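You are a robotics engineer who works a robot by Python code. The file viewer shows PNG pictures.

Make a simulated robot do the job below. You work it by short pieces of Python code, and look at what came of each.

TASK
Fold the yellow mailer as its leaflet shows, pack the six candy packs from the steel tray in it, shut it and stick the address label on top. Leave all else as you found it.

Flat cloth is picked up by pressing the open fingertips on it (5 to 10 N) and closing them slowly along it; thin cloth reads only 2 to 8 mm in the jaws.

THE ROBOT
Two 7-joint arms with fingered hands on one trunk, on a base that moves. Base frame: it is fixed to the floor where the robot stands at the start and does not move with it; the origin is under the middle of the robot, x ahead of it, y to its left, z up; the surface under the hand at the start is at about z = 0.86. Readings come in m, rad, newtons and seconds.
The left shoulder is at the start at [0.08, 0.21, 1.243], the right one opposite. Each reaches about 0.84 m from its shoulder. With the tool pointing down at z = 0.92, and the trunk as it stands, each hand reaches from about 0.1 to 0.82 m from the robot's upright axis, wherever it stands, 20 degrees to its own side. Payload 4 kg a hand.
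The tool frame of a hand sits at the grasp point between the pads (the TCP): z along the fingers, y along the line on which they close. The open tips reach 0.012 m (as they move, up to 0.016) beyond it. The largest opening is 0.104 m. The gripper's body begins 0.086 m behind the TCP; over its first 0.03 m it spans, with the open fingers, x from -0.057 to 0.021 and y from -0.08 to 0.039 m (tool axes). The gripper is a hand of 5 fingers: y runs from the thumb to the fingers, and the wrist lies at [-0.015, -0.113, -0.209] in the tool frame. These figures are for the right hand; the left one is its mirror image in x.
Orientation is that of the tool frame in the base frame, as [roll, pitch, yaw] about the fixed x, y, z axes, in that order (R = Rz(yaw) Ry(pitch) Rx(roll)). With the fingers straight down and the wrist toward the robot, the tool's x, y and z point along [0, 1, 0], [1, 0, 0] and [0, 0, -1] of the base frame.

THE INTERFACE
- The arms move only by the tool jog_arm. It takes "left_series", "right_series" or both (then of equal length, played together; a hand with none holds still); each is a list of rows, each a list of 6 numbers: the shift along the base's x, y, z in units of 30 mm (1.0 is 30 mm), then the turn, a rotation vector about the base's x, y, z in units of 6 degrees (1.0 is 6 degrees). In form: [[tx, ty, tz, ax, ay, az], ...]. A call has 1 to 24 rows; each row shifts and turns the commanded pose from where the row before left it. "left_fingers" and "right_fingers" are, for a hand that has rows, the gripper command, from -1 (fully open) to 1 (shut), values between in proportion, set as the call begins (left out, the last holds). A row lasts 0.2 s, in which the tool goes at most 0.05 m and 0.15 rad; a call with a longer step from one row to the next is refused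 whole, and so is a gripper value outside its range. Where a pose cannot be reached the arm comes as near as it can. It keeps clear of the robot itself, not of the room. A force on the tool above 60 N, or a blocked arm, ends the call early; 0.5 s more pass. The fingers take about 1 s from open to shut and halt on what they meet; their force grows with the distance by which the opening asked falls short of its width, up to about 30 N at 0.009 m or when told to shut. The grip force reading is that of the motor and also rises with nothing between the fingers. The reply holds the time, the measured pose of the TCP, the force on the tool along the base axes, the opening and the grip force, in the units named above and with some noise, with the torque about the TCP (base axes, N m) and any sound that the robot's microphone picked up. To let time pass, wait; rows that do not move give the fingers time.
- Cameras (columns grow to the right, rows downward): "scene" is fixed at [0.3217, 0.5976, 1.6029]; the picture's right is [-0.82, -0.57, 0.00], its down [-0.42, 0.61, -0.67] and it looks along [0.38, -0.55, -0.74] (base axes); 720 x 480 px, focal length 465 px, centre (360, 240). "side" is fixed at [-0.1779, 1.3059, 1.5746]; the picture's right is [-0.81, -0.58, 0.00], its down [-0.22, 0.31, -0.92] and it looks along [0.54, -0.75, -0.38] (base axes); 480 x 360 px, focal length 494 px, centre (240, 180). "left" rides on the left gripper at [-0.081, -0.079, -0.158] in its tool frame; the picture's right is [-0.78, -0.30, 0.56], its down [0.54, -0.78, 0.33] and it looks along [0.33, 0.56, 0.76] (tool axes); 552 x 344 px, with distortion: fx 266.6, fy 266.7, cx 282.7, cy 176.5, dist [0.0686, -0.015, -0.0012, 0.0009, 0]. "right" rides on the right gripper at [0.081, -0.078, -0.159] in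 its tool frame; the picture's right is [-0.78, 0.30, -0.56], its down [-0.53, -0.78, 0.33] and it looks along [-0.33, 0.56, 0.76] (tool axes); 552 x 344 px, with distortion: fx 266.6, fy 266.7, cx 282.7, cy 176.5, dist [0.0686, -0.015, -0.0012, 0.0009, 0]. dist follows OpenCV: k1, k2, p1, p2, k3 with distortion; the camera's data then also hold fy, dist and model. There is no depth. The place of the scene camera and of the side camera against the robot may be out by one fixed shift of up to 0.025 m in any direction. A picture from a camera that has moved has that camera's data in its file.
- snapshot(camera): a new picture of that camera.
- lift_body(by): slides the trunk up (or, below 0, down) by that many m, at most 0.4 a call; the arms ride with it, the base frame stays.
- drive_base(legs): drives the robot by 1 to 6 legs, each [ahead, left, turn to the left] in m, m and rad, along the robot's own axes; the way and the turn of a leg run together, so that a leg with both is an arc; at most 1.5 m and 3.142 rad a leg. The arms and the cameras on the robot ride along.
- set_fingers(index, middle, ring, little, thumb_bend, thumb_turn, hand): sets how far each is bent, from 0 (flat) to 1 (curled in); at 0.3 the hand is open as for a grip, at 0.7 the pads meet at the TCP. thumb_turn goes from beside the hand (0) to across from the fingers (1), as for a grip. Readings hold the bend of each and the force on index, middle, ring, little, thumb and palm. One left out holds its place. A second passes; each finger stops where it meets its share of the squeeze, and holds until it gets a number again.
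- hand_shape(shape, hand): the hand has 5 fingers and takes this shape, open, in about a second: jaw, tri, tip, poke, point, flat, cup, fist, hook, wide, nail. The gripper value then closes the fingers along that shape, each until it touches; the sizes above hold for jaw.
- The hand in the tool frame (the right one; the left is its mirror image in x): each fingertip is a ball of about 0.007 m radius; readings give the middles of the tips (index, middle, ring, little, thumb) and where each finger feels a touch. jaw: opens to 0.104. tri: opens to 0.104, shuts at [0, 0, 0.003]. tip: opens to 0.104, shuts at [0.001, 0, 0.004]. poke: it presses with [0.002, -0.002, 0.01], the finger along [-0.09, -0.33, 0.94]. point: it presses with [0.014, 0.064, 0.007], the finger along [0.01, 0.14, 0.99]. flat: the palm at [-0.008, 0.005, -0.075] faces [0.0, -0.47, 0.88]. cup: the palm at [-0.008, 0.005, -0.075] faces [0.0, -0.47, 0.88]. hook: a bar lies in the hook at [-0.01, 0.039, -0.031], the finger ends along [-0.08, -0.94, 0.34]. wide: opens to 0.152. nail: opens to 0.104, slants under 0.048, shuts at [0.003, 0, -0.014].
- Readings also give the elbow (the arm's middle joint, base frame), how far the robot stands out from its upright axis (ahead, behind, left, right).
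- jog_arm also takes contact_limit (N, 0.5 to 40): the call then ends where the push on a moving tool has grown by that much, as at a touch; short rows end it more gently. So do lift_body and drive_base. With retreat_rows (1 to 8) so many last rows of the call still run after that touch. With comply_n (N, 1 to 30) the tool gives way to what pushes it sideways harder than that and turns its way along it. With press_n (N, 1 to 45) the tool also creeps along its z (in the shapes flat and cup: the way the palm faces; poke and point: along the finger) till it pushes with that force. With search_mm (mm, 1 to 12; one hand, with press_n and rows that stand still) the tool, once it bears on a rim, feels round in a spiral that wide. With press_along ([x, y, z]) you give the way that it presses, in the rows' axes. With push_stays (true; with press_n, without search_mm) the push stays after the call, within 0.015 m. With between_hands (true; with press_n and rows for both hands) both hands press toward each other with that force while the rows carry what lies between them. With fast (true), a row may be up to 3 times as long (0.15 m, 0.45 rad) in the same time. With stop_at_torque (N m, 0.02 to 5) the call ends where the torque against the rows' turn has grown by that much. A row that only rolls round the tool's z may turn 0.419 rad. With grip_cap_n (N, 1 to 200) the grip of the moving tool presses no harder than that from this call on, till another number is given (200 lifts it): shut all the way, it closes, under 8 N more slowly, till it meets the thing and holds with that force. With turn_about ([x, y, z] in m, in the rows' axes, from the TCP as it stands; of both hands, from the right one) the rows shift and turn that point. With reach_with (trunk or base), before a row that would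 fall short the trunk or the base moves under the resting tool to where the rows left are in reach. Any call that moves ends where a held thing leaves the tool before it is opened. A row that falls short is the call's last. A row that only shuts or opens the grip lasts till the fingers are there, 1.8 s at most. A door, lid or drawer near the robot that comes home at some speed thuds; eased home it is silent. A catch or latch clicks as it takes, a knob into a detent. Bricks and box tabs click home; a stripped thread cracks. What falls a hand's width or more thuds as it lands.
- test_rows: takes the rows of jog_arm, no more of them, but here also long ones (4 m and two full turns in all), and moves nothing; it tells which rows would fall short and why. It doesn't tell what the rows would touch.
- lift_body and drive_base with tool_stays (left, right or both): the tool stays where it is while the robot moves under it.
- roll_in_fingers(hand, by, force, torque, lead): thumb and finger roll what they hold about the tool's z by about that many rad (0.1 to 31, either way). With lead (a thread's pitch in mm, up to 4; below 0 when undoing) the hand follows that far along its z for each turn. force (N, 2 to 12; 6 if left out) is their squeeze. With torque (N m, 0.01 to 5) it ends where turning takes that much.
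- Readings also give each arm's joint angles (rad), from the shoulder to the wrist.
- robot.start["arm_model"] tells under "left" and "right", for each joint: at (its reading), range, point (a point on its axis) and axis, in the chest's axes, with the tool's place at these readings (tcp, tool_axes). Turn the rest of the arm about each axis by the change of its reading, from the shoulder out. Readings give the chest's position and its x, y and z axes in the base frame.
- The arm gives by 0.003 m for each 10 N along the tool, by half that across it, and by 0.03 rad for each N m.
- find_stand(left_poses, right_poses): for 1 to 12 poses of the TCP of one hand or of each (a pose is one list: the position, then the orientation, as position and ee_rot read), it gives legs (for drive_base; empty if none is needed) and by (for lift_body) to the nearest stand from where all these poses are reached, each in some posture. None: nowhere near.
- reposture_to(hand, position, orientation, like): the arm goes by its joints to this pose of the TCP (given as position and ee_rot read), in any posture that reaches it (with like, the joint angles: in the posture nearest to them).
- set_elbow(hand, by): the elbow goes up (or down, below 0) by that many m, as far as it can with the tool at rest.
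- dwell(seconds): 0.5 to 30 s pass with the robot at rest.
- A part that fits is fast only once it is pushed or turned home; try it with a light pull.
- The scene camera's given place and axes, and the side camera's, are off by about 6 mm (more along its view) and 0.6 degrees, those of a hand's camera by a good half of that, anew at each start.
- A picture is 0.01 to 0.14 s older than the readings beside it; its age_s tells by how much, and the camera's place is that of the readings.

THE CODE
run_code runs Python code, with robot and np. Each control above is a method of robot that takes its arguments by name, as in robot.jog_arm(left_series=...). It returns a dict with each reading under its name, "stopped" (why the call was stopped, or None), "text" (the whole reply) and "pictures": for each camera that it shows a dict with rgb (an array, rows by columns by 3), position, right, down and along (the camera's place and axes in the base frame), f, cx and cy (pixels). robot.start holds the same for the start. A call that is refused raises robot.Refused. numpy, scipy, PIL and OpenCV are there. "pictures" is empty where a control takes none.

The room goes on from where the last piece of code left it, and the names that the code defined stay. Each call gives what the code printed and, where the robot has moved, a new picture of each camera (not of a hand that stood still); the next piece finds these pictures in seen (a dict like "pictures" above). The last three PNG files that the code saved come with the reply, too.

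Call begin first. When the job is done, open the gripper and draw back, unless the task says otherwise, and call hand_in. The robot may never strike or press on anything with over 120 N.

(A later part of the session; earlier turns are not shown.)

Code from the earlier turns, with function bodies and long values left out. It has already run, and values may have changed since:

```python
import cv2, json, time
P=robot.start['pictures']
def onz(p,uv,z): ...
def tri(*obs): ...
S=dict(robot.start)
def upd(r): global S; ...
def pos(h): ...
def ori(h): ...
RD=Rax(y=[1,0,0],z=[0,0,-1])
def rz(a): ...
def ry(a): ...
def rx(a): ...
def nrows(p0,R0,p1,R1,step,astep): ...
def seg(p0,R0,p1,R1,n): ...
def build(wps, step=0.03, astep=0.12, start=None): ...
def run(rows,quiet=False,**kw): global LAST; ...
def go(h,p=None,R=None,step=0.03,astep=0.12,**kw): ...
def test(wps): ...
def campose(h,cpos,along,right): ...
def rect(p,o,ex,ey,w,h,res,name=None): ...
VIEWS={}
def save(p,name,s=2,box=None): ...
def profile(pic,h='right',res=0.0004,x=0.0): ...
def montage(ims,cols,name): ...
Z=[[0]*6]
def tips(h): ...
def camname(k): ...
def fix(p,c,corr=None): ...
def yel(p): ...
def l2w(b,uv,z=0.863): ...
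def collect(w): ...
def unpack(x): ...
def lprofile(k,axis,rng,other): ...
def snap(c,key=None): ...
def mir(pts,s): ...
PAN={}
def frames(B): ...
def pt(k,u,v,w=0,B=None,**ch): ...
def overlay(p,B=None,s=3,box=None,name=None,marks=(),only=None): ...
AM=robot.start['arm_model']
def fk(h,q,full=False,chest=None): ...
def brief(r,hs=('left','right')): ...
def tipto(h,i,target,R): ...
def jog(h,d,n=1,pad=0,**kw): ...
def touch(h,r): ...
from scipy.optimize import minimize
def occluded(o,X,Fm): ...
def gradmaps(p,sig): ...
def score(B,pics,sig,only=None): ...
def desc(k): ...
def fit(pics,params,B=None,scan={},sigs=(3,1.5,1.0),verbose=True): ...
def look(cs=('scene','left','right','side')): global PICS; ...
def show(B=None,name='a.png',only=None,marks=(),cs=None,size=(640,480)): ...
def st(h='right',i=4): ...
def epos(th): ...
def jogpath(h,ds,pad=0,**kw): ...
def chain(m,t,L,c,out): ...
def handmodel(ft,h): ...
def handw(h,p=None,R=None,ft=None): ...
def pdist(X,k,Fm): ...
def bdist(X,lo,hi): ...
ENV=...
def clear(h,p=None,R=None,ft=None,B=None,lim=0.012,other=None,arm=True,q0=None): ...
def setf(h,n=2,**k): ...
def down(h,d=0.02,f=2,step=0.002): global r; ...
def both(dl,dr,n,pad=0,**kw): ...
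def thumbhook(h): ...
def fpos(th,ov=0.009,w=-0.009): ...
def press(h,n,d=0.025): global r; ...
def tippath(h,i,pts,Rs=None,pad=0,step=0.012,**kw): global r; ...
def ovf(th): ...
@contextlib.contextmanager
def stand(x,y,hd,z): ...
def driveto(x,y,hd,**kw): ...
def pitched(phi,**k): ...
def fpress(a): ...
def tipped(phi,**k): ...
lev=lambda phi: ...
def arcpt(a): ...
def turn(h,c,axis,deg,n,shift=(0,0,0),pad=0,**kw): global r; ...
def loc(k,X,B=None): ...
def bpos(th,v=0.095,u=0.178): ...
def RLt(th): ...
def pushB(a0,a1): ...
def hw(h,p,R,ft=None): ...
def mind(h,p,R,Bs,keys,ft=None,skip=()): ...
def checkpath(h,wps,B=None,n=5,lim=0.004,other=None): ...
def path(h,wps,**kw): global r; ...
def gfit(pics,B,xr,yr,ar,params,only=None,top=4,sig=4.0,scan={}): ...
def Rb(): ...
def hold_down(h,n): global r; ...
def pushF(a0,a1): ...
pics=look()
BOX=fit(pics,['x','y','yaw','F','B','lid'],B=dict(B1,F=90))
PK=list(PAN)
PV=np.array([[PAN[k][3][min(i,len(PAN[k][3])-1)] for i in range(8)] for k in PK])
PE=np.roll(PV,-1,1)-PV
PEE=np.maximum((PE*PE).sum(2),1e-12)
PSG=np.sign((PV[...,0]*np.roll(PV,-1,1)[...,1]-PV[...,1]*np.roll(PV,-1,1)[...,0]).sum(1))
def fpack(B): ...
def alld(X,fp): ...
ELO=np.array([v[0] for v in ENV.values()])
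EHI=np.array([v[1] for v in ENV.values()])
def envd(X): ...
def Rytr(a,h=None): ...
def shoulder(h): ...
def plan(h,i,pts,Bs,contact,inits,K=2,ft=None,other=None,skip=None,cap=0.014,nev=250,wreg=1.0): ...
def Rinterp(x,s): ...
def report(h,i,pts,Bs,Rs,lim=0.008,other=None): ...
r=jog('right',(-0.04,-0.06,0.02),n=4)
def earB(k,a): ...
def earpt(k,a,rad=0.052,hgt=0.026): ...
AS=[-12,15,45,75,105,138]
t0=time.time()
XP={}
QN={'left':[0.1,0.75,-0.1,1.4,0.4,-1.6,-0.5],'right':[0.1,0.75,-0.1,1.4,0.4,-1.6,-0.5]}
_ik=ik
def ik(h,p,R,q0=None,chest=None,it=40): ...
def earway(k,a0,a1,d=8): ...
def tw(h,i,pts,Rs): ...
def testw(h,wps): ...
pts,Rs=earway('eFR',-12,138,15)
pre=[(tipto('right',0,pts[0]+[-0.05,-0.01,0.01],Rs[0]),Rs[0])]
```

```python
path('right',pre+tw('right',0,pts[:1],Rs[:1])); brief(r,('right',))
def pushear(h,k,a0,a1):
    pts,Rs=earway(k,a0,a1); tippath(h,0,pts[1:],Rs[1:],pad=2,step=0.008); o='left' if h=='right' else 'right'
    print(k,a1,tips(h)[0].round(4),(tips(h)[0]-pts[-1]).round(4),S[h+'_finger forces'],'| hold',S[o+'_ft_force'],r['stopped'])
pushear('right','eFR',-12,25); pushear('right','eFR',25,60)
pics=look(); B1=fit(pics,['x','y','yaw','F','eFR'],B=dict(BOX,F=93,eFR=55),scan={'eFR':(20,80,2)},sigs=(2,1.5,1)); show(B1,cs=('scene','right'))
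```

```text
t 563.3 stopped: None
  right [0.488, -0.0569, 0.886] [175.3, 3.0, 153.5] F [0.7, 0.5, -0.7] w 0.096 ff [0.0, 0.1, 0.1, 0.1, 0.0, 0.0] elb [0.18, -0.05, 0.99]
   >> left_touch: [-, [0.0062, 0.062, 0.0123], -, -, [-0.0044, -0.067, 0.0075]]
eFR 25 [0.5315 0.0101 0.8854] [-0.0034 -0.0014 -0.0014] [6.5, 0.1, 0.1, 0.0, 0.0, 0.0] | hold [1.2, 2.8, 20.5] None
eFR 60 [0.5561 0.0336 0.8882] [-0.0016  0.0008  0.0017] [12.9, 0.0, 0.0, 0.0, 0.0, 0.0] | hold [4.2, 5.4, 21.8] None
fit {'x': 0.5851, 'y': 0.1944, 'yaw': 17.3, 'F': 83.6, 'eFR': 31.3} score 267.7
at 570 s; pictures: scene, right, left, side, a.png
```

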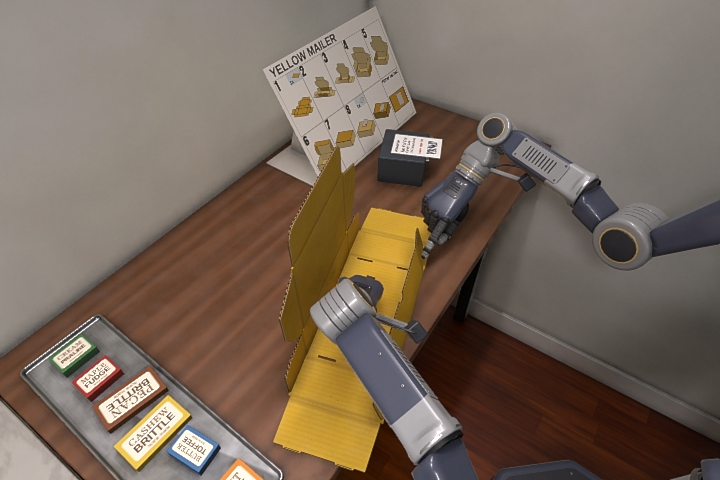

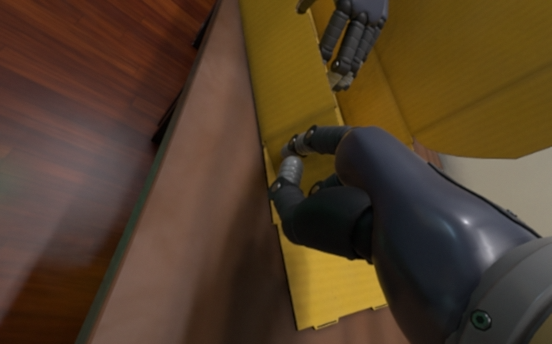

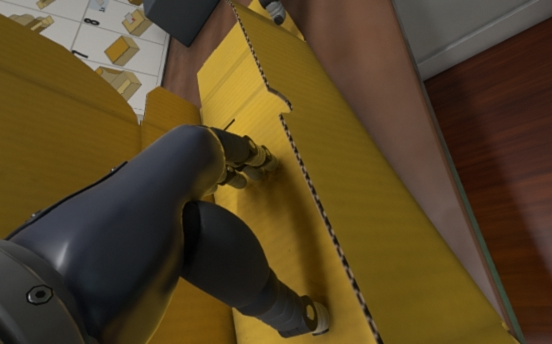

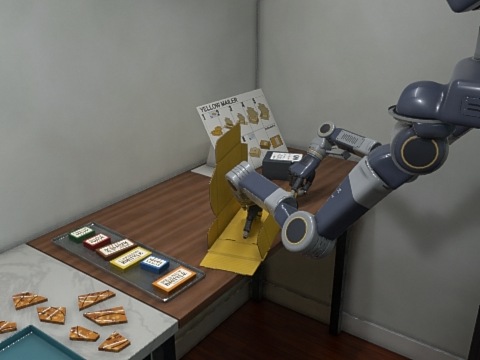

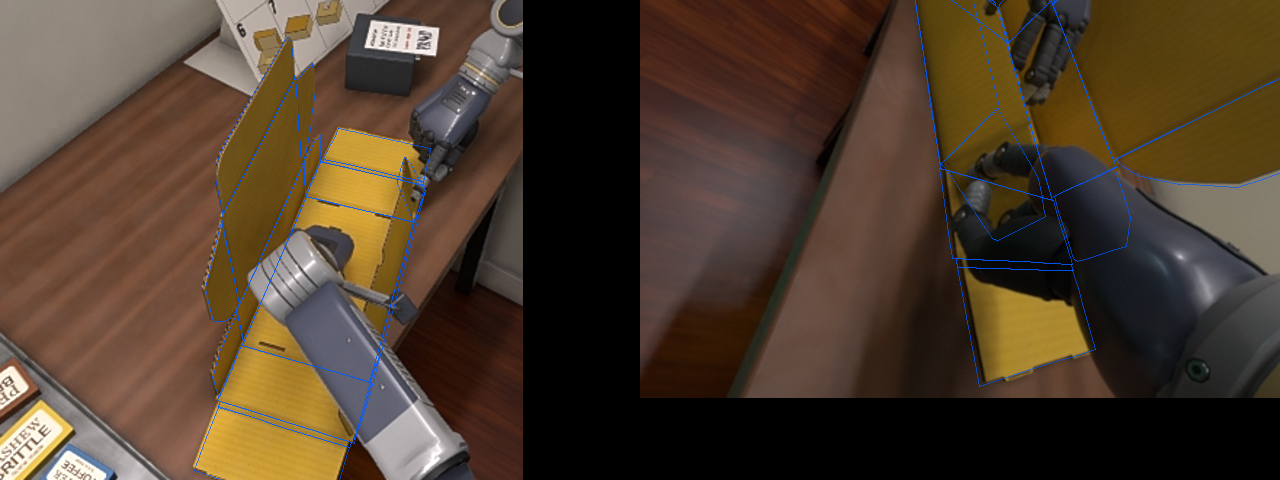

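```python
pts,Rs=earway('eFR',60,-12); tippath('right',0,pts[1:],Rs[1:],pad=2,step=0.008); print(S['right_finger forces'],S['left_ft_force'])
pics=look(); B1=fit(pics,['x','y','yaw','F','eFR','B','lid'],B=dict(B1,F=100,eFR=0),scan={'F':(88,120,1),'eFR':(-6,30,1)},sigs=(2,1.5,1)); show(B1,cs=('scene','right','left','side'))
```

```text
[0.0, 0.0, 0.1, 0.1, 0.0, 0.1] [4.0, 3.0, 20.1]
fit {'x': 0.5858, 'y': 0.1929, 'yaw': 17.5, 'F': 97.9, 'eFR': -1.8, 'B': 88.7, 'lid': -0.4} score 273.7
at 577 s; pictures: scene, right, side, a.png
```

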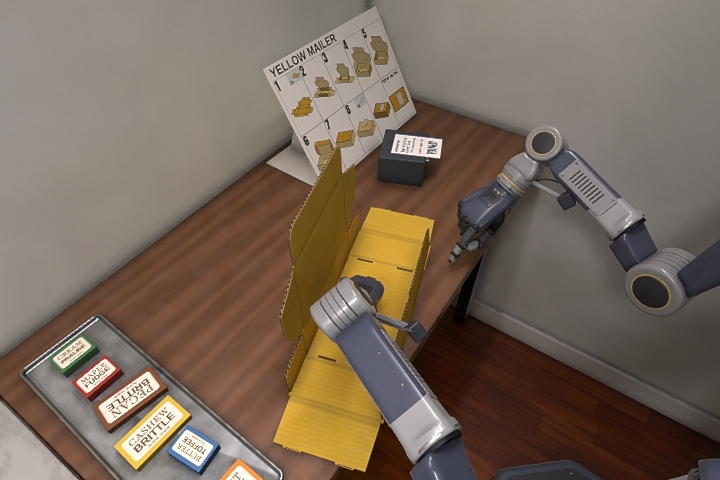

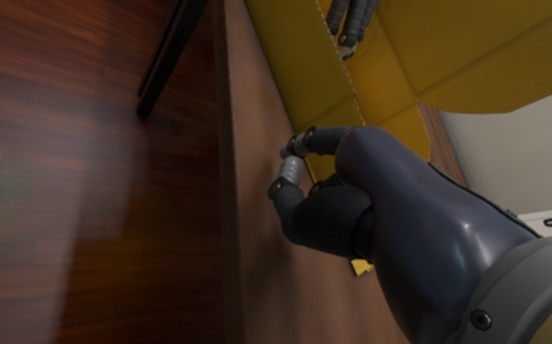

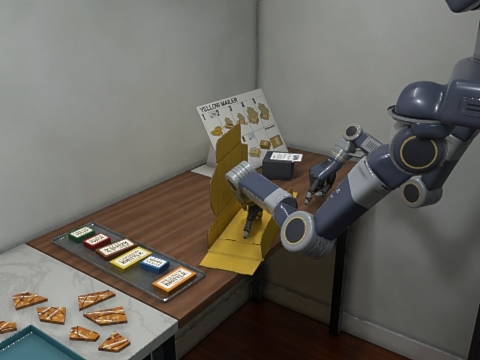

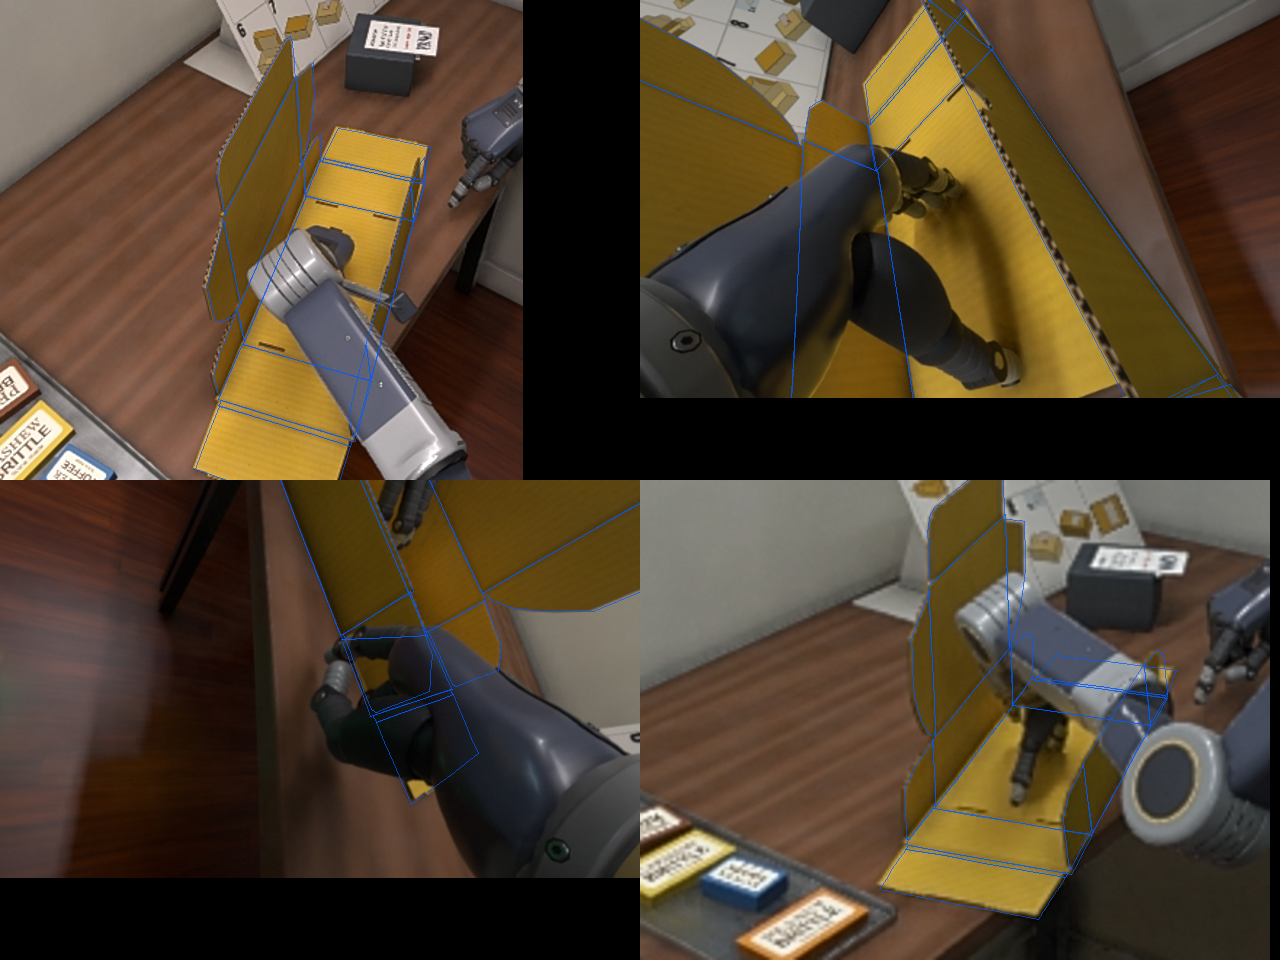

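```python
BOX.update({k:B1[k] for k in ('x','y','yaw','F','B')}); BOX['lid']=0
r=jog('right',(-0.03,-0.01,0.08),n=4)
upd(robot.hand_shape(shape='tri',hand='right')); upd(robot.dwell(seconds=1)); upd(robot.jog_arm(right_series=Z*7,right_fingers=0.3)); print(S['right_fingertips'])
Rg=Rb()*ry(-3)*RD; g=pt('F',-0.1515+0.013,-0.08)
wr=[(g+[-0.02,-0.02,0.06],Rg),(g+[0,0,0.04],Rg),(g,Rg)]
checkpath('right',wr,lim=0.006)
```

```text
[[0.0082, 0.0248, 0.0039], [-0.009, 0.0252, 0.0044], [-0.0249, -0.0075, -0.0544], [-0.0365, -0.0084, -0.0619], [-0.0001, -0.0265, 0.0024]]
at 585 s; pictures: scene, right, side
```

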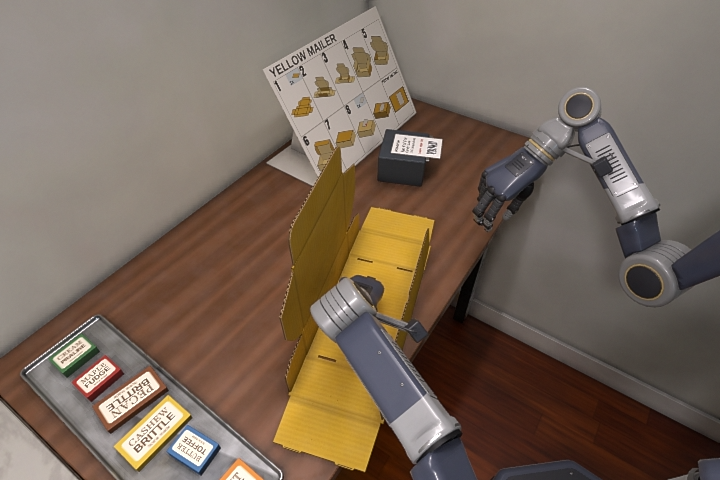

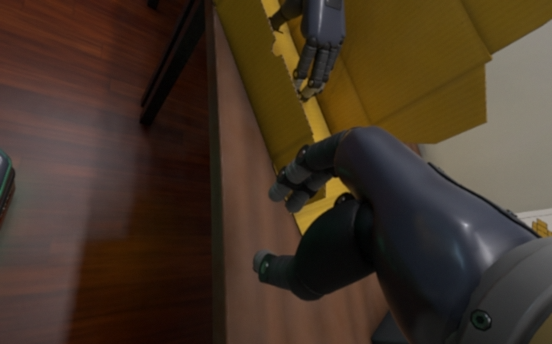

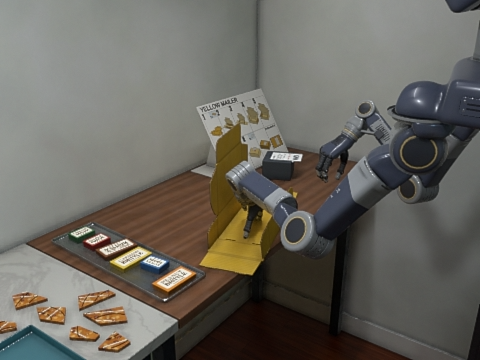

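```python
path('right',wr[:2]); path('right',wr[2:],step=0.01)
r=upd(robot.jog_arm(right_series=Z*7,right_fingers=1,grip_cap_n=12)); brief(r,('right',))
g2=pt('F',-0.1515+0.013,-0.08,F=82)
r=go('right',pos('right')+g2-g,Rb()*ry(6)*RD,step=0.003,astep=0.03); print(S['right_finger forces'])
g3=pt('F',-0.1515+0.013,-0.08,F=88)
r=go('right',pos('right')+g3-g2,Rb()*ry(2)*RD,step=0.003,astep=0.03,quiet=True)
r=jog('left',(0,0,0.025),n=3); r=jog('left',(0.0,0.06,0.09),n=5)
pics=look(); BOX=fit(pics,['x','y','yaw','F'],B=dict(BOX,F=88),sigs=(2,1.5,1))
print(pos('left'))
```

```text
t 594.1 stopped: None
  right [0.5423, 0.0946, 0.9232] [176.9, 0.2, 107.8] F [-0.9, 0.1, 0.2] w 0.0 ff [5.7, 5.4, 0.0, 0.0, 11.7, 0.0] elb [0.16, -0.01, 0.99]
   >> left_touch: [-, [0.0079, 0.0622, 0.0109], -, -, [-0.0026, -0.0662, 0.0071]]
   >> right_touch: [[0.0079, 0.0013, 0.0048], [-0.0087, 0.0012, 0.0031], -, -, [0.0005, -0.0025, 0.003]]
t 596.1 stopped: None
  right [0.5266, 0.0913, 0.9215] [-174.1, -0.1, 107.3] F [2.7, -1.3, 0.6] w 0.0 ff [8.0, 7.2, 0.0, 0.1, 12.8, 0.0] elb [0.18, -0.0, 1.0]
   >> left_touch: [-, [0.0073, 0.0615, 0.0104], -, -, [-0.0029, -0.0658, 0.0078]]
   >> right_touch: [[0.0089, 0.0012, 0.0059], [-0.0072, 0.0013, 0.0055], -, -, [-0.0003, -0.0037, 0.0011]]
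[8.0, 7.2, 0.0, 0.1, 12.8, 0.0]
fit {'x': 0.5846, 'y': 0.1928, 'yaw': 17.7, 'F': 89.5} score 302.8
[0.573  0.2884 0.9767]
at 601 s; pictures: scene, right, left, side
```

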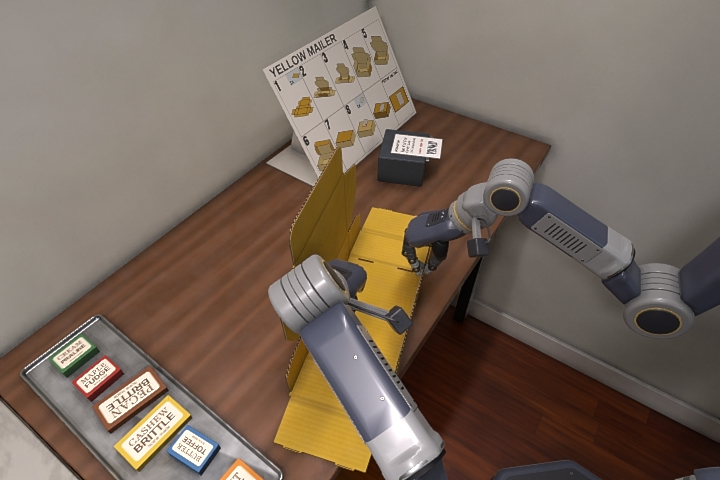

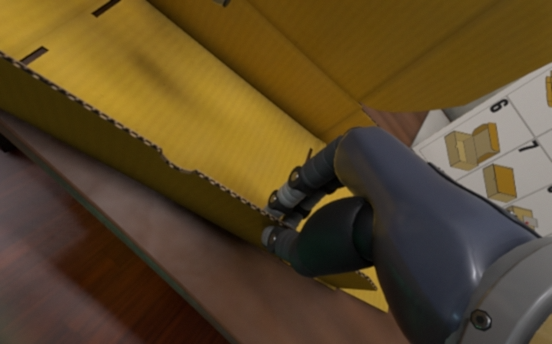

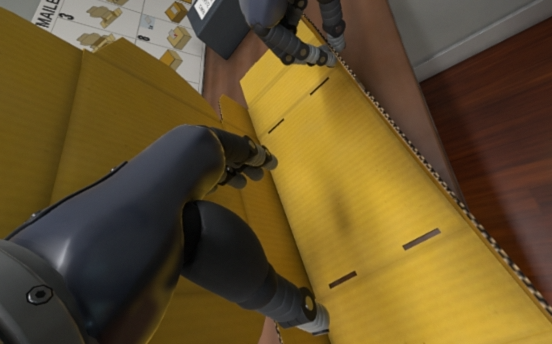

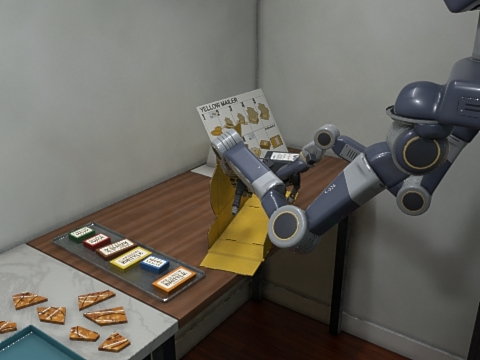

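```python
def carry(hs,x,y,yaw,n=20):
    global r
    c0=np.array([BOX['x'],BOX['y'],0]); d=np.array([x,y,0])-c0; da=yaw-BOX['yaw']; rows={}
    for h in hs:
        p0=pos(h); prev=p0; rows[h]=[]
        for i in range(1,n+1):
            p=c0+d*i/n+rz(da*i/n).apply(p0-c0); rows[h].append(np.r_[(p-prev)/0.03,0,0,da/n/6].tolist()); prev=p
    r=run(rows); BOX.update(x=x,y=y,yaw=yaw)
carry(('left','right'),0.523,0.19,0)
pics=look(); BOX=fit(pics,['x','y','yaw','F'],sigs=(4,2,1.5,1))
r=upd(robot.jog_arm(right_series=Z*6,right_fingers=0.3)); r=jog('right',(0,0,0.05),n=4)
pics=look(); BOX=fit(pics,['x','y','yaw','F','B','lid'],sigs=(2,1.5,1)); show(cs=('left','right'))
```

```text
t 608.3 stopped: None
  left [0.5413, 0.2845, 0.9742] [179.2, -5.2, -1.0] F [0.3, 0.2, 1.1] w 0.0961 ff [0.0, 0.0, 0.0, 0.1, 0.1, 0.0] elb [0.27, 0.51, 1.08]
  right [0.4447, 0.1089, 0.9244] [-178.1, 0.0, 89.8] F [0.6, 0.7, -0.2] w 0.0 ff [6.9, 4.4, 0.0, 0.1, 11.3, 0.1] elb [0.1, -0.01, 0.98]
   >> right_touch: [[0.0084, 0.0008, 0.0043], [-0.0086, 0.0005, 0.0038], -, -, [0.0011, -0.0017, 0.002]]
fit {'x': 0.519, 'y': 0.193, 'yaw': 1.5, 'F': 91.5} score 303.0
fit {'x': 0.5187, 'y': 0.1919, 'yaw': 1.3, 'F': 91.5, 'B': 88.4, 'lid': -1.0} score 341.2
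at 616 s; pictures: scene, right, left, side, a.png
```

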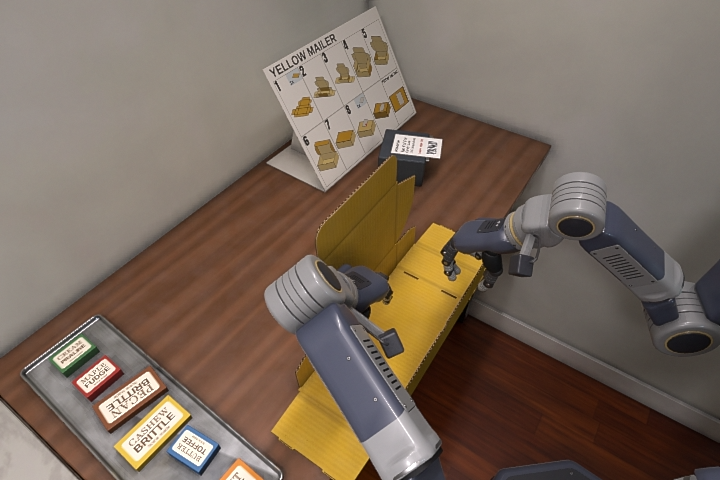

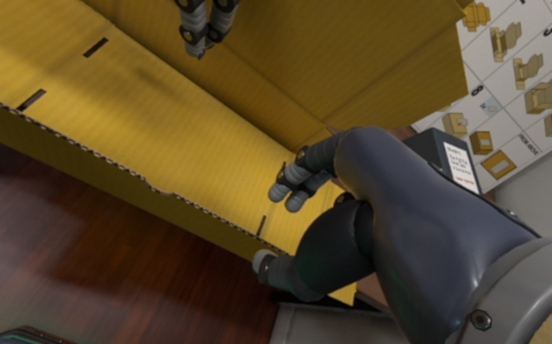

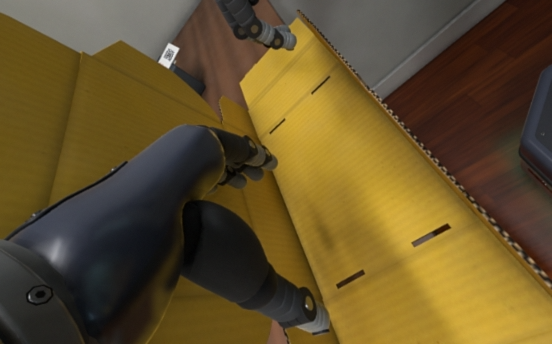

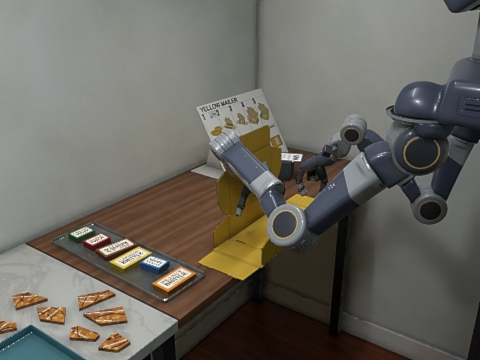

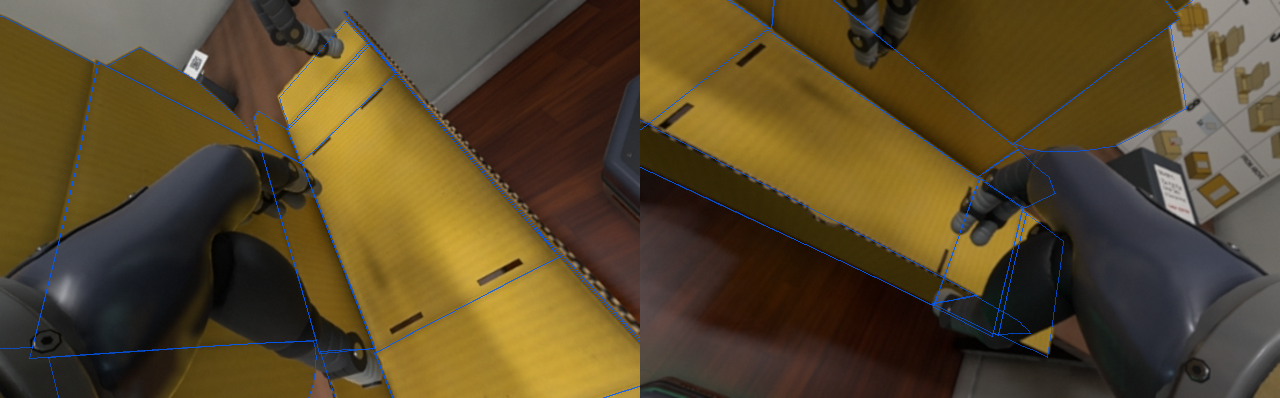

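```python
BOX.update(F=90,lid=-0.5)
def holdpose(h,u=0.005,v=0.035,lean=5,yaw=83):
    s=1 if h=='left' else -1; R=Rb()*ry(-lean)*rz(-yaw*s)*RD; p=pt('base',u,v*s); p[2]=0.874; return p,R
hold,RLh=holdpose('left')
r=jog('right',(-0.02,-0.09,0.0),n=4)
checkpath('left',[(hold+[0,0.01,0.05],RLh),(hold+[0,0,0.012],RLh)],lim=0.006)
path('left',[(hold+[0,0.01,0.05],RLh),(hold+[0,0,0.012],RLh)],step=0.015); hold_down('left',22)
upd(robot.hand_shape(shape='point',hand='right')); upd(robot.dwell(seconds=2))
def earpt(k,a,rad=0.061,hgt=0.013):
    return pt(k,(0.0785+hgt)*(1 if k[1]=='B' else -1),(0.1198+rad)*(1 if k[2]=='L' else -1),-0.009,B=earB(k,a))
for k,inits in (('eFR',[[45,0,0,85,0,0]]),('eBR',[[15,-10,25,50,0,10],[100,0,0,90,0,0]])):
    pts=[earpt(k,a) for a in AS]; Bs=[earB(k,max(a,0)) for a in AS]
    Rs=plan('right',0,pts,Bs,[k],inits); XP[k]=plan.x; report('right',0,pts,Bs,Rs)
```

```text
t 629.0 stopped: None
  left [0.5226, 0.2245, 0.8723] [178.7, -5.4, 8.1] F [-3.2, 2.7, 22.0] w 0.0928 ff [0.0, 13.5, 0.0, 0.0, 8.1, 0.1] elb [0.24, 0.47, 1.03]
   >> left_touch: [-, [0.0063, 0.0626, 0.0106], -, -, [-0.004, -0.0659, 0.0067]]
  init [45.0, 0.0, 0.0, 85.0, 0.0, 0.0] -> [60.0, 1.0, -12.0, 84.0, -3.0, 4.0] 30.7
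    [0.423 0.012 0.874] 
    [0.452 0.009 0.874] eFR/iD:0 SR/iD:5
    [0.481 0.022 0.874] eFR/iD:0 SR/iD:5 table/iD:8
    [0.5   0.047 0.874] eFR/iD:0 SR/iD:5 table/iD:8
    [0.504 0.079 0.874] eFR/iD:0 base/iD:5 table/iD:8
    [0.49  0.111 0.874] eFR/iD:0 base/iD:5 table/iD:8
  init [15.0, -10.0, 25.0, 50.0, 0.0, 10.0] -> [14.0, 1.0, 30.0, 42.0, -4.0, 14.0] 34.4
  init [100.0, 0.0, 0.0, 90.0, 0.0, 0.0] -> [61.0, 6.0, 4.0, 65.0, 9.0, 20.0] 37.3
    [0.623 0.017 0.874] eBR/tD:-0 table/iD:7
    [0.595 0.013 0.875] eBR/iD:0 SR/iD:5 table/iD:8
    [0.565 0.024 0.876] eBR/iD:0 SR/iD:6
    [0.544 0.048 0.876] eBR/iD:0 SR/iD:6
    [0.539 0.08  0.876] eBR/iD:0 base/iD:6
    [0.552 0.112 0.876] eBR/iD:0 base/iD:6
at 633 s; pictures: scene, right, left, side
```

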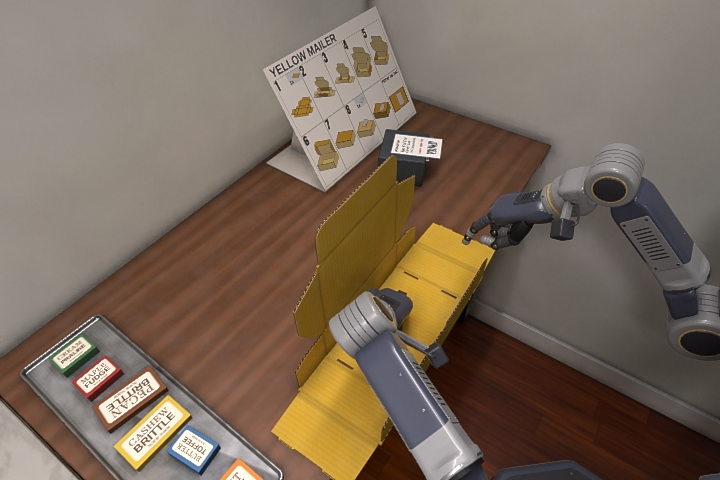

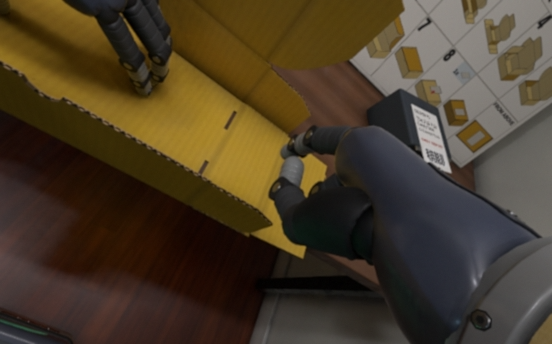

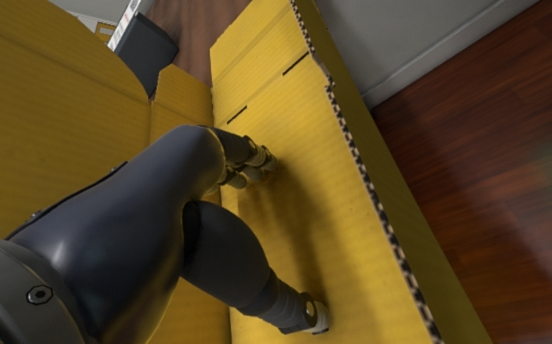

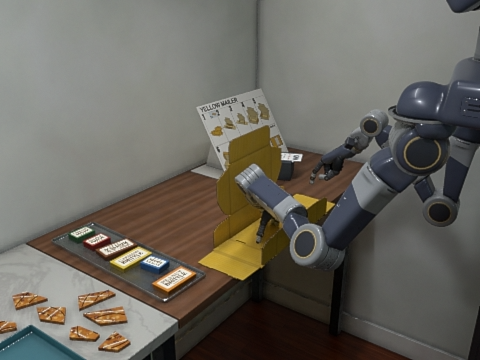

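```python
def pushear(h,k,a0,a1,lim=None):
    pts,Rs=earway(k,a0,a1); kw={'contact_limit':lim} if lim else {}
    tippath(h,0,pts[1:],Rs[1:],pad=2,step=0.008,**kw); o='left' if h=='right' else 'right'
    print(k,a1,tips(h)[0].round(4),(tips(h)[0]-pts[-1]).round(4),S[h+'_finger forces'],'| hold',S[o+'_ft_force'],r['stopped']); return not r['stopped']
pts,Rs=earway('eFR',-12,138,15)
pre=[(tipto('right',0,pts[0]+[-0.04,-0.01,0.085],Rs[0]),Rs[0]),(tipto('right',0,pts[0]+[-0.03,-0.005,0.005],Rs[0]),Rs[0])]+tw('right',0,pts[:1],Rs[:1])
checkpath('right',pre); path('right',pre)
ok=pushear('right','eFR',-12,12,4) and pushear('right','eFR',12,30,4) and pushear('right','eFR',30,60,4)
pics=look(); B1=fit(pics,['x','y','yaw','F','eFR'],B=dict(BOX,F=92,eFR=55),scan={'eFR':(0,80,2)},sigs=(2,1.5,1)); show(B1,cs=('scene','right'))
```

```text
right 0 1.0  j6:-1.91
eFR 12 [0.4477 0.0056 0.8742] [-0.0007 -0.0033 -0.0003] [0.5, 0.0, 0.0, 0.1, 0.1, 0.0] | hold [-4.2, 2.2, 21.4] None
eFR 30 [0.4648 0.0116 0.8738] [-0.0023 -0.0019 -0.0007] [1.0, 0.1, 0.0, 0.0, 0.0, 0.1] | hold [-4.2, 2.0, 21.1] None
eFR 60 [0.4927 0.0361 0.8739] [ 0.0004  0.003  -0.0006] [0.7, 0.0, 0.1, 0.0, 0.0, 0.0] | hold [-4.1, 2.3, 22.6] None
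fit {'x': 0.5196, 'y': 0.1924, 'yaw': 1.1, 'F': 91.9, 'eFR': 62.5} score 324.2
at 647 s; pictures: scene, right, side, a.png
```

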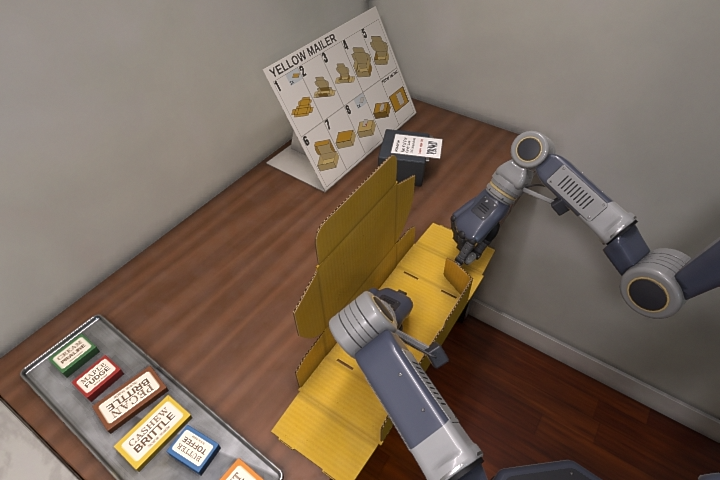

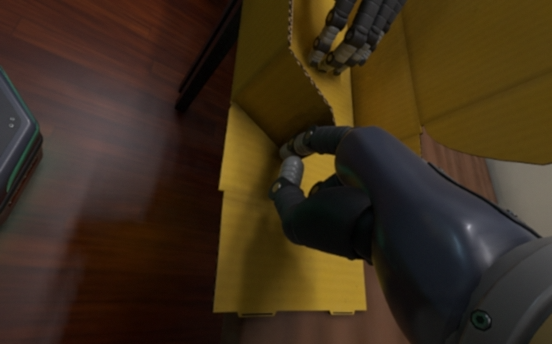

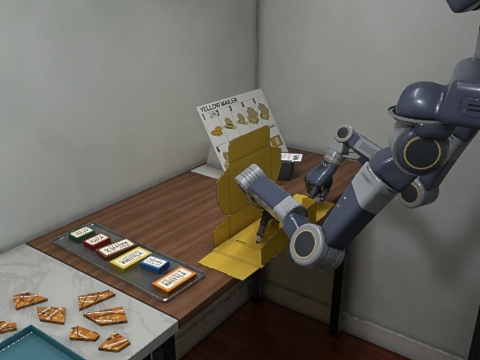

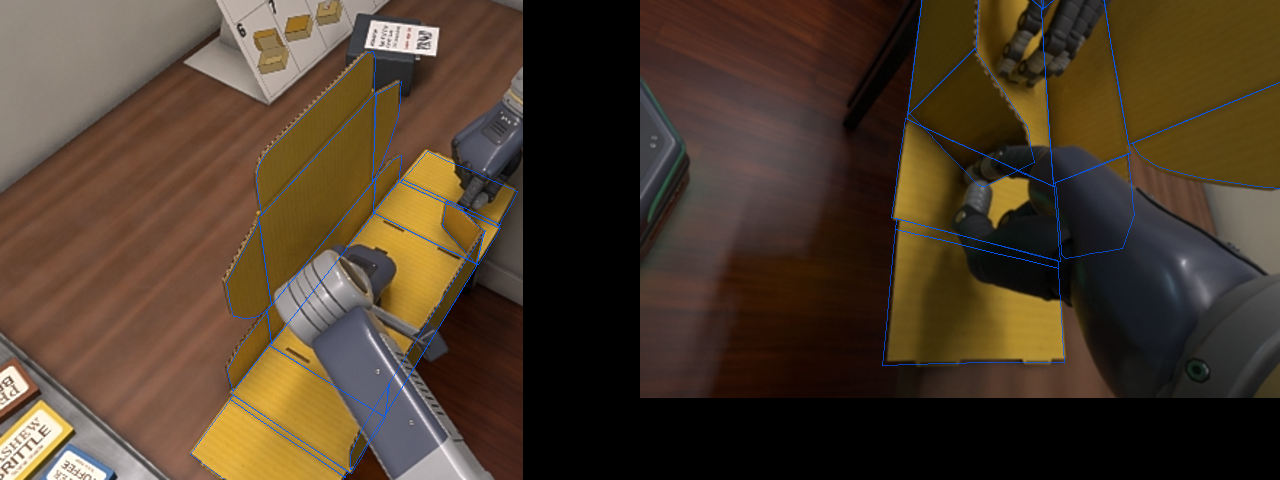

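```python
ok=pushear('right','eFR',60,100,4) and pushear('right','eFR',100,129,4)
pics=look(); B1=fit(pics,['eFR'],B=dict(B1,eFR=130),scan={'eFR':(100,150,2)},sigs=(1.5,1))
pushear('right','eFR',129,68)
pics=look(); BOX=fit(pics,['x','y','yaw','F','eFR'],B=B1,scan={'eFR':(70,120,2)},sigs=(1.5,1)); show(cs=('left','right'))
```

```text
eFR 100 [0.5064 0.0733 0.8744] [ 0.0018 -0.0002 -0.0001] [0.8, 0.0, 0.1, 0.0, 0.1, 0.1] | hold [-5.5, 3.3, 21.1] None
eFR 129 [0.4965 0.1029 0.876 ] [ 0.0011 -0.      0.0015] [0.9, 0.0, 0.0, 0.0, 0.0, 0.0] | hold [-4.3, 2.2, 21.8] None
fit {'eFR': 132.6} score 311.7
eFR 68 [0.4955 0.0405 0.8751] [-0.0014  0.0001  0.0006] [0.1, 0.0, 0.0, 0.1, 0.0, 0.1] | hold [-3.5, 1.3, 21.6] None
fit {'x': 0.5198, 'y': 0.1921, 'yaw': 1.3, 'F': 91.8, 'eFR': 95.1} score 325.2
at 661 s; pictures: scene, right, side, a.png
```

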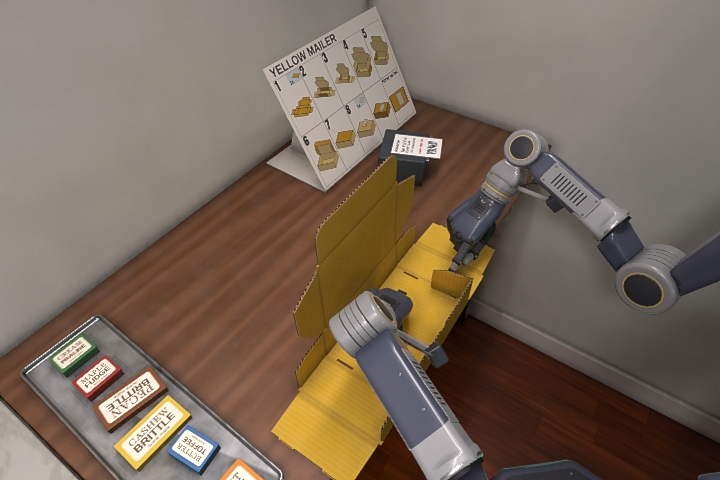

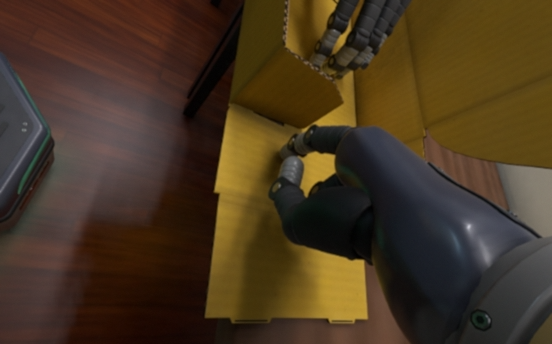

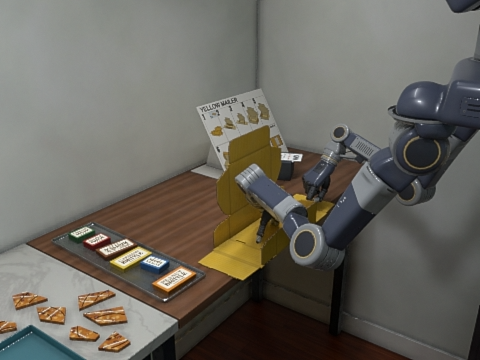

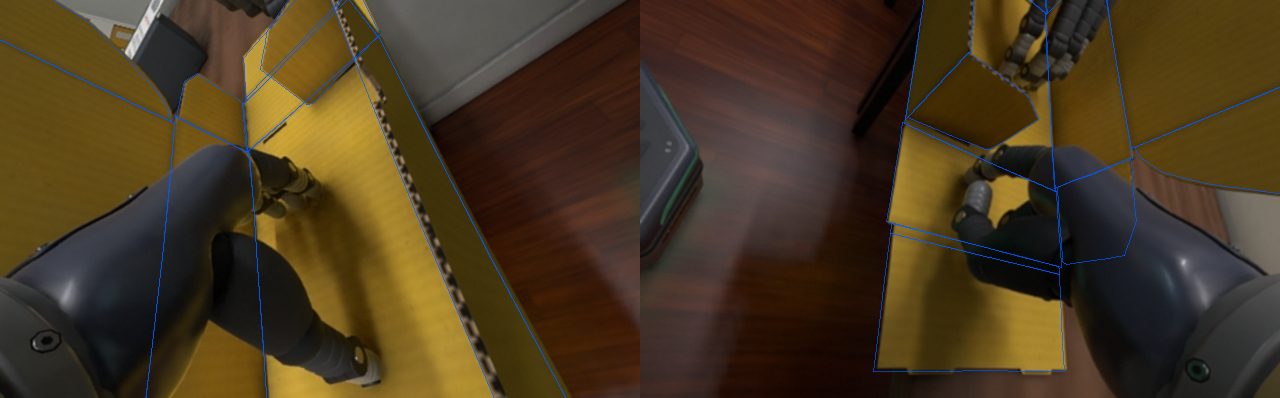

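```python
BOX.update(F=91)
k='eBR'; AS=[-12,15,45,75,90,105,120,135]
def earB(k,a):
    w=k[1]; B=dict(BOX,**{k:max(a,0)})
    if a>10: B[w]=min(B[w],90+1.2/np.sin(np.radians(min(a,90))))
    return B
def earpt(k,a,rad=0.061,hgt=0.013):
    rad=np.interp(a,[30,75],[rad,0.052]) if k[1]=='B' else rad
    return pt(k,(0.0785+hgt)*(1 if k[1]=='B' else -1),(0.1198+rad)*(1 if k[2]=='L' else -1),-0.009,B=dict(earB(k,a),**{k:a}))
AS=list(np.linspace(-12,138,9))
pts=[earpt(k,a) for a in AS]; Bs=[earB(k,a) for a in AS]
Rs=plan('right',0,pts,Bs,[k],[[30,0,30,55,0,20,75,0,0],[100,0,0,90,0,0,90,0,0]],K=3,nev=400); XP[k]=plan.x; report('right',0,pts,Bs,Rs)
R0=Rs[0]; p0=pts[0]
pre=[(tipto('right',0,tips('right')[0]+[0,-0.06,0.03],ori('right')),ori('right')),(tipto('right',0,p0+[-0.01,-0.06,0.035],R0),R0),(tipto('right',0,p0+[0.006,-0.035,0.005],R0),R0),(tipto('right',0,p0+[0.006,0,0],R0),R0)]
checkpath('right',pre); testw('right',pre+tw('right',0,pts,Rs))
```

```text
init [30.0, 0.0, 30.0, 55.0, 0.0, 20.0, 75.0, 0.0, 0.0] -> [18.0, 3.0, 28.0, 59.0, -17.0, 17.0, 75.0, 16.0, 10.0] 35.0
  init [100.0, 0.0, 0.0, 90.0, 0.0, 0.0, 90.0, 0.0, 0.0] -> [58.0, 4.0, 7.0, 62.0, -14.0, 17.0, 74.0, 16.0, 11.0] 37.0
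    [0.624 0.017 0.874] eBR/tD:-0 table/iD:7
    [0.605 0.013 0.874] eBR/iD:0 SR/iD:4 table/iD:7
    [0.585 0.015 0.875] eBR/iD:1 SR/iD:5
    [0.568 0.025 0.875] eBR/iD:1 SR/iD:5
    [0.558 0.04  0.876] eBR/iD:0 SR/iD:6
    [0.552 0.057 0.876] eBR/iD:0 SR/iD:6
    [0.549 0.074 0.876] eBR/iD:0 base/iD:6 SR/iD:7
    [0.551 0.091 0.876] eBR/iD:1 base/iD:6
    [0.559 0.106 0.876] eBR/iD:1 base/iD:6
   right 3 0.8 eBR/tD:-0
   right 3 1.0 eBR/tD:-6
every row is in reach
at 663 s; pictures: scene, side
```

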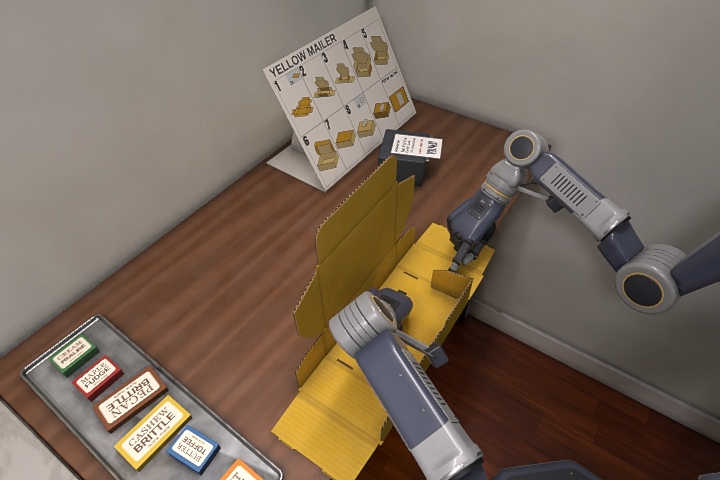

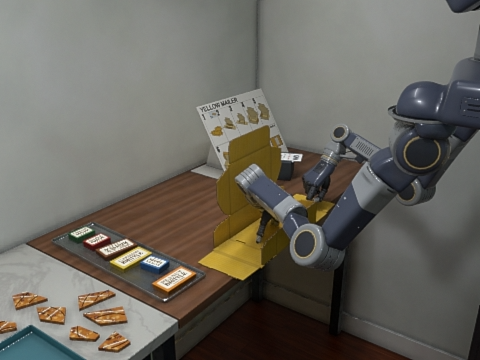

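```python
XP[k]=np.array([66,4,10,64,-12,17,74,16,11.])
Rs=[Rinterp(XP[k],(a+12)/150) for a in AS]; report('right',0,pts,Bs,Rs,lim=0.01)
R0=Rs[0]; p0=earpt(k,-8)
pre=[(tipto('right',0,tips('right')[0]+[0,-0.06,0.03],ori('right')),ori('right')),(tipto('right',0,p0+[0,-0.06,0.025],R0),R0),(tipto('right',0,p0+[0.0,-0.035,0.005],R0),R0),(tipto('right',0,p0,R0),R0)]
checkpath('right',pre,lim=0.008); testw('right',pre+tw('right',0,pts,Rs))
```

```text
[0.624 0.017 0.874] table/iD:7 eBR/tD:7 IK!0.007 j4:0.09
    [0.605 0.013 0.874] eBR/iD:0 SR/iD:4 table/iD:7
    [0.585 0.015 0.875] eBR/iD:1 SR/iD:5 table/iD:8
    [0.568 0.025 0.875] eBR/iD:1 SR/iD:5 table/iD:8
    [0.558 0.04  0.876] eBR/iD:0 SR/iD:6 table/iD:9
    [0.552 0.057 0.876] eBR/iD:0 SR/iD:6 table/iD:9
    [0.549 0.074 0.876] eBR/iD:0 base/iD:6 SR/iD:7 table/iD:9
    [0.551 0.091 0.876] eBR/iD:1 base/iD:6 table/iD:9
    [0.559 0.106 0.876] eBR/iD:1 base/iD:6 table/iD:9
   right 1 1.0 disp/lM:-7 IK!0.011 j4:0.06
   right 2 0.2 disp/lM:-4 IK!0.011 j4:0.06
   right 2 0.4 disp/lM:-1 IK!0.010 j4:0.06
   right 2 0.6 disp/lD:-1 IK!0.010 j4:0.06
   right 2 0.8 disp/lD:1 IK!0.010 j4:0.06
   right 2 1.0 disp/palm:3 IK!0.010 j4:0.06
   right 3 0.2 disp/palm:5 IK!0.008 j4:0.06
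   right 3 0.4 disp/palm:7 IK!0.007 j4:0.06
   right 3 0.6  IK!0.006 j4:0.06
   right 3 0.8 table/iD:8 IK!0.005 j4:0.06
   right 3 1.0 eBR/tD:7 table/iD:7 IK!0.004 j4:0.06
right hand would fall short: row 2, 3 (row 2: joint 4 at its end (1 is at the shoulder); short by 0.009 m and 0.017 rad; another posture of the arm reaches the last pose; with reach_with the robot looks for a place from which the rows are in reach)
at 665 s; pictures: scene, side
```

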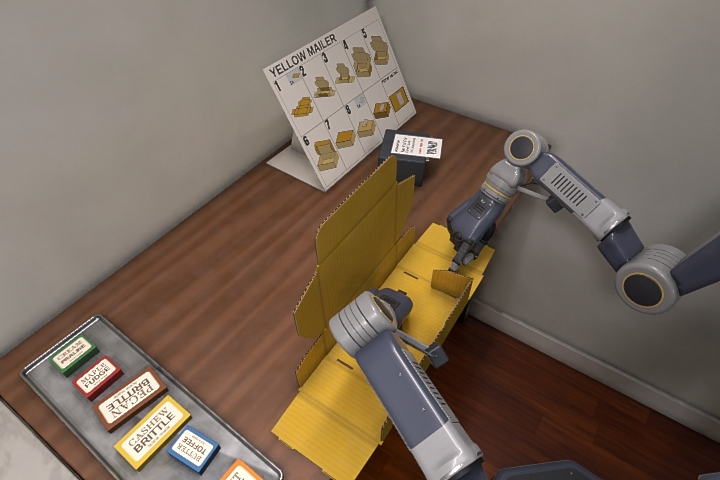

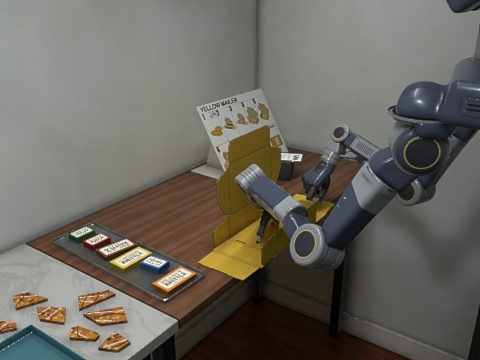

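```python
ps=fix(P['scene'],'scene'); pd_=fix(VIEWS['disp1'],'right'); pr0=fix(P['right'],'right')
print('base corners',onz(pd_,(221,131),0.86).round(3),onz(pr0,(233,159),0.86).round(3),onz(ps,(377,179),0.86).round(3),onz(ps,(421,186),0.86).round(3))
print('top',tri((pd_,(263,47)),(pr0,(251,92)),(ps,(378,156))),tri((pd_,(243,104)),(pr0,(251,145))))
print('label',tri((pd_,(272,67)),(pr0,(261.5,105.5))),tri((pd_,(252,134)),(pr0,(262,164.5))),tri((pd_,(316.5,97)),(pr0,(296,119))))
driveto(0.055,0.17,0,tool_stays='both'); brief(r); print(S['left_ft_force'])
```

```text
base corners [ 0.688 -0.176  0.86 ] [ 0.686 -0.175  0.86 ] [ 0.788 -0.14   0.86 ] [ 0.686 -0.179  0.86 ]
top (array([ 0.78283507, -0.13484818,  0.93145846]), [0.0005, 0.0024, 0.0028]) (array([ 0.6805651 , -0.17672697,  0.93375055]), [0.0008, 0.0008])
label (array([ 0.76826209, -0.16190146,  0.93202936]), [0.0001, 0.0001]) (array([ 0.66215132, -0.20783457,  0.93123009]), [0.0006, 0.0006]) (array([ 0.78937629, -0.23058682,  0.93961263]), [0.0008, 0.0008])
stand [0.0551, 0.1734, 0.005] [0.0567, 0.1724, 1.2711] None
t 659.1 stopped: None
  left [0.523, 0.2246, 0.8721] [178.8, -5.4, 8.2] F [-5.2, 1.0, 24.0] w 0.0917 ff [0.0, 13.9, 0.1, 0.1, 9.4, 0.0] elb [0.24, 0.47, 1.0]
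  right [0.4928, -0.0232, 0.877] [-178.7, 3.3, 163.4] F [0.3, -0.7, -0.5] w 0.0959 ff [0.1, 0.0, 0.0, 0.0, 0.1, 0.0] elb [0.2, -0.04, 0.98]
   >> left_touch: [-, [0.0071, 0.0624, 0.0102], -, -, [-0.0033, -0.0646, 0.0076]]
[-5.2, 1.0, 24.0]
at 669 s; pictures: scene, side
```

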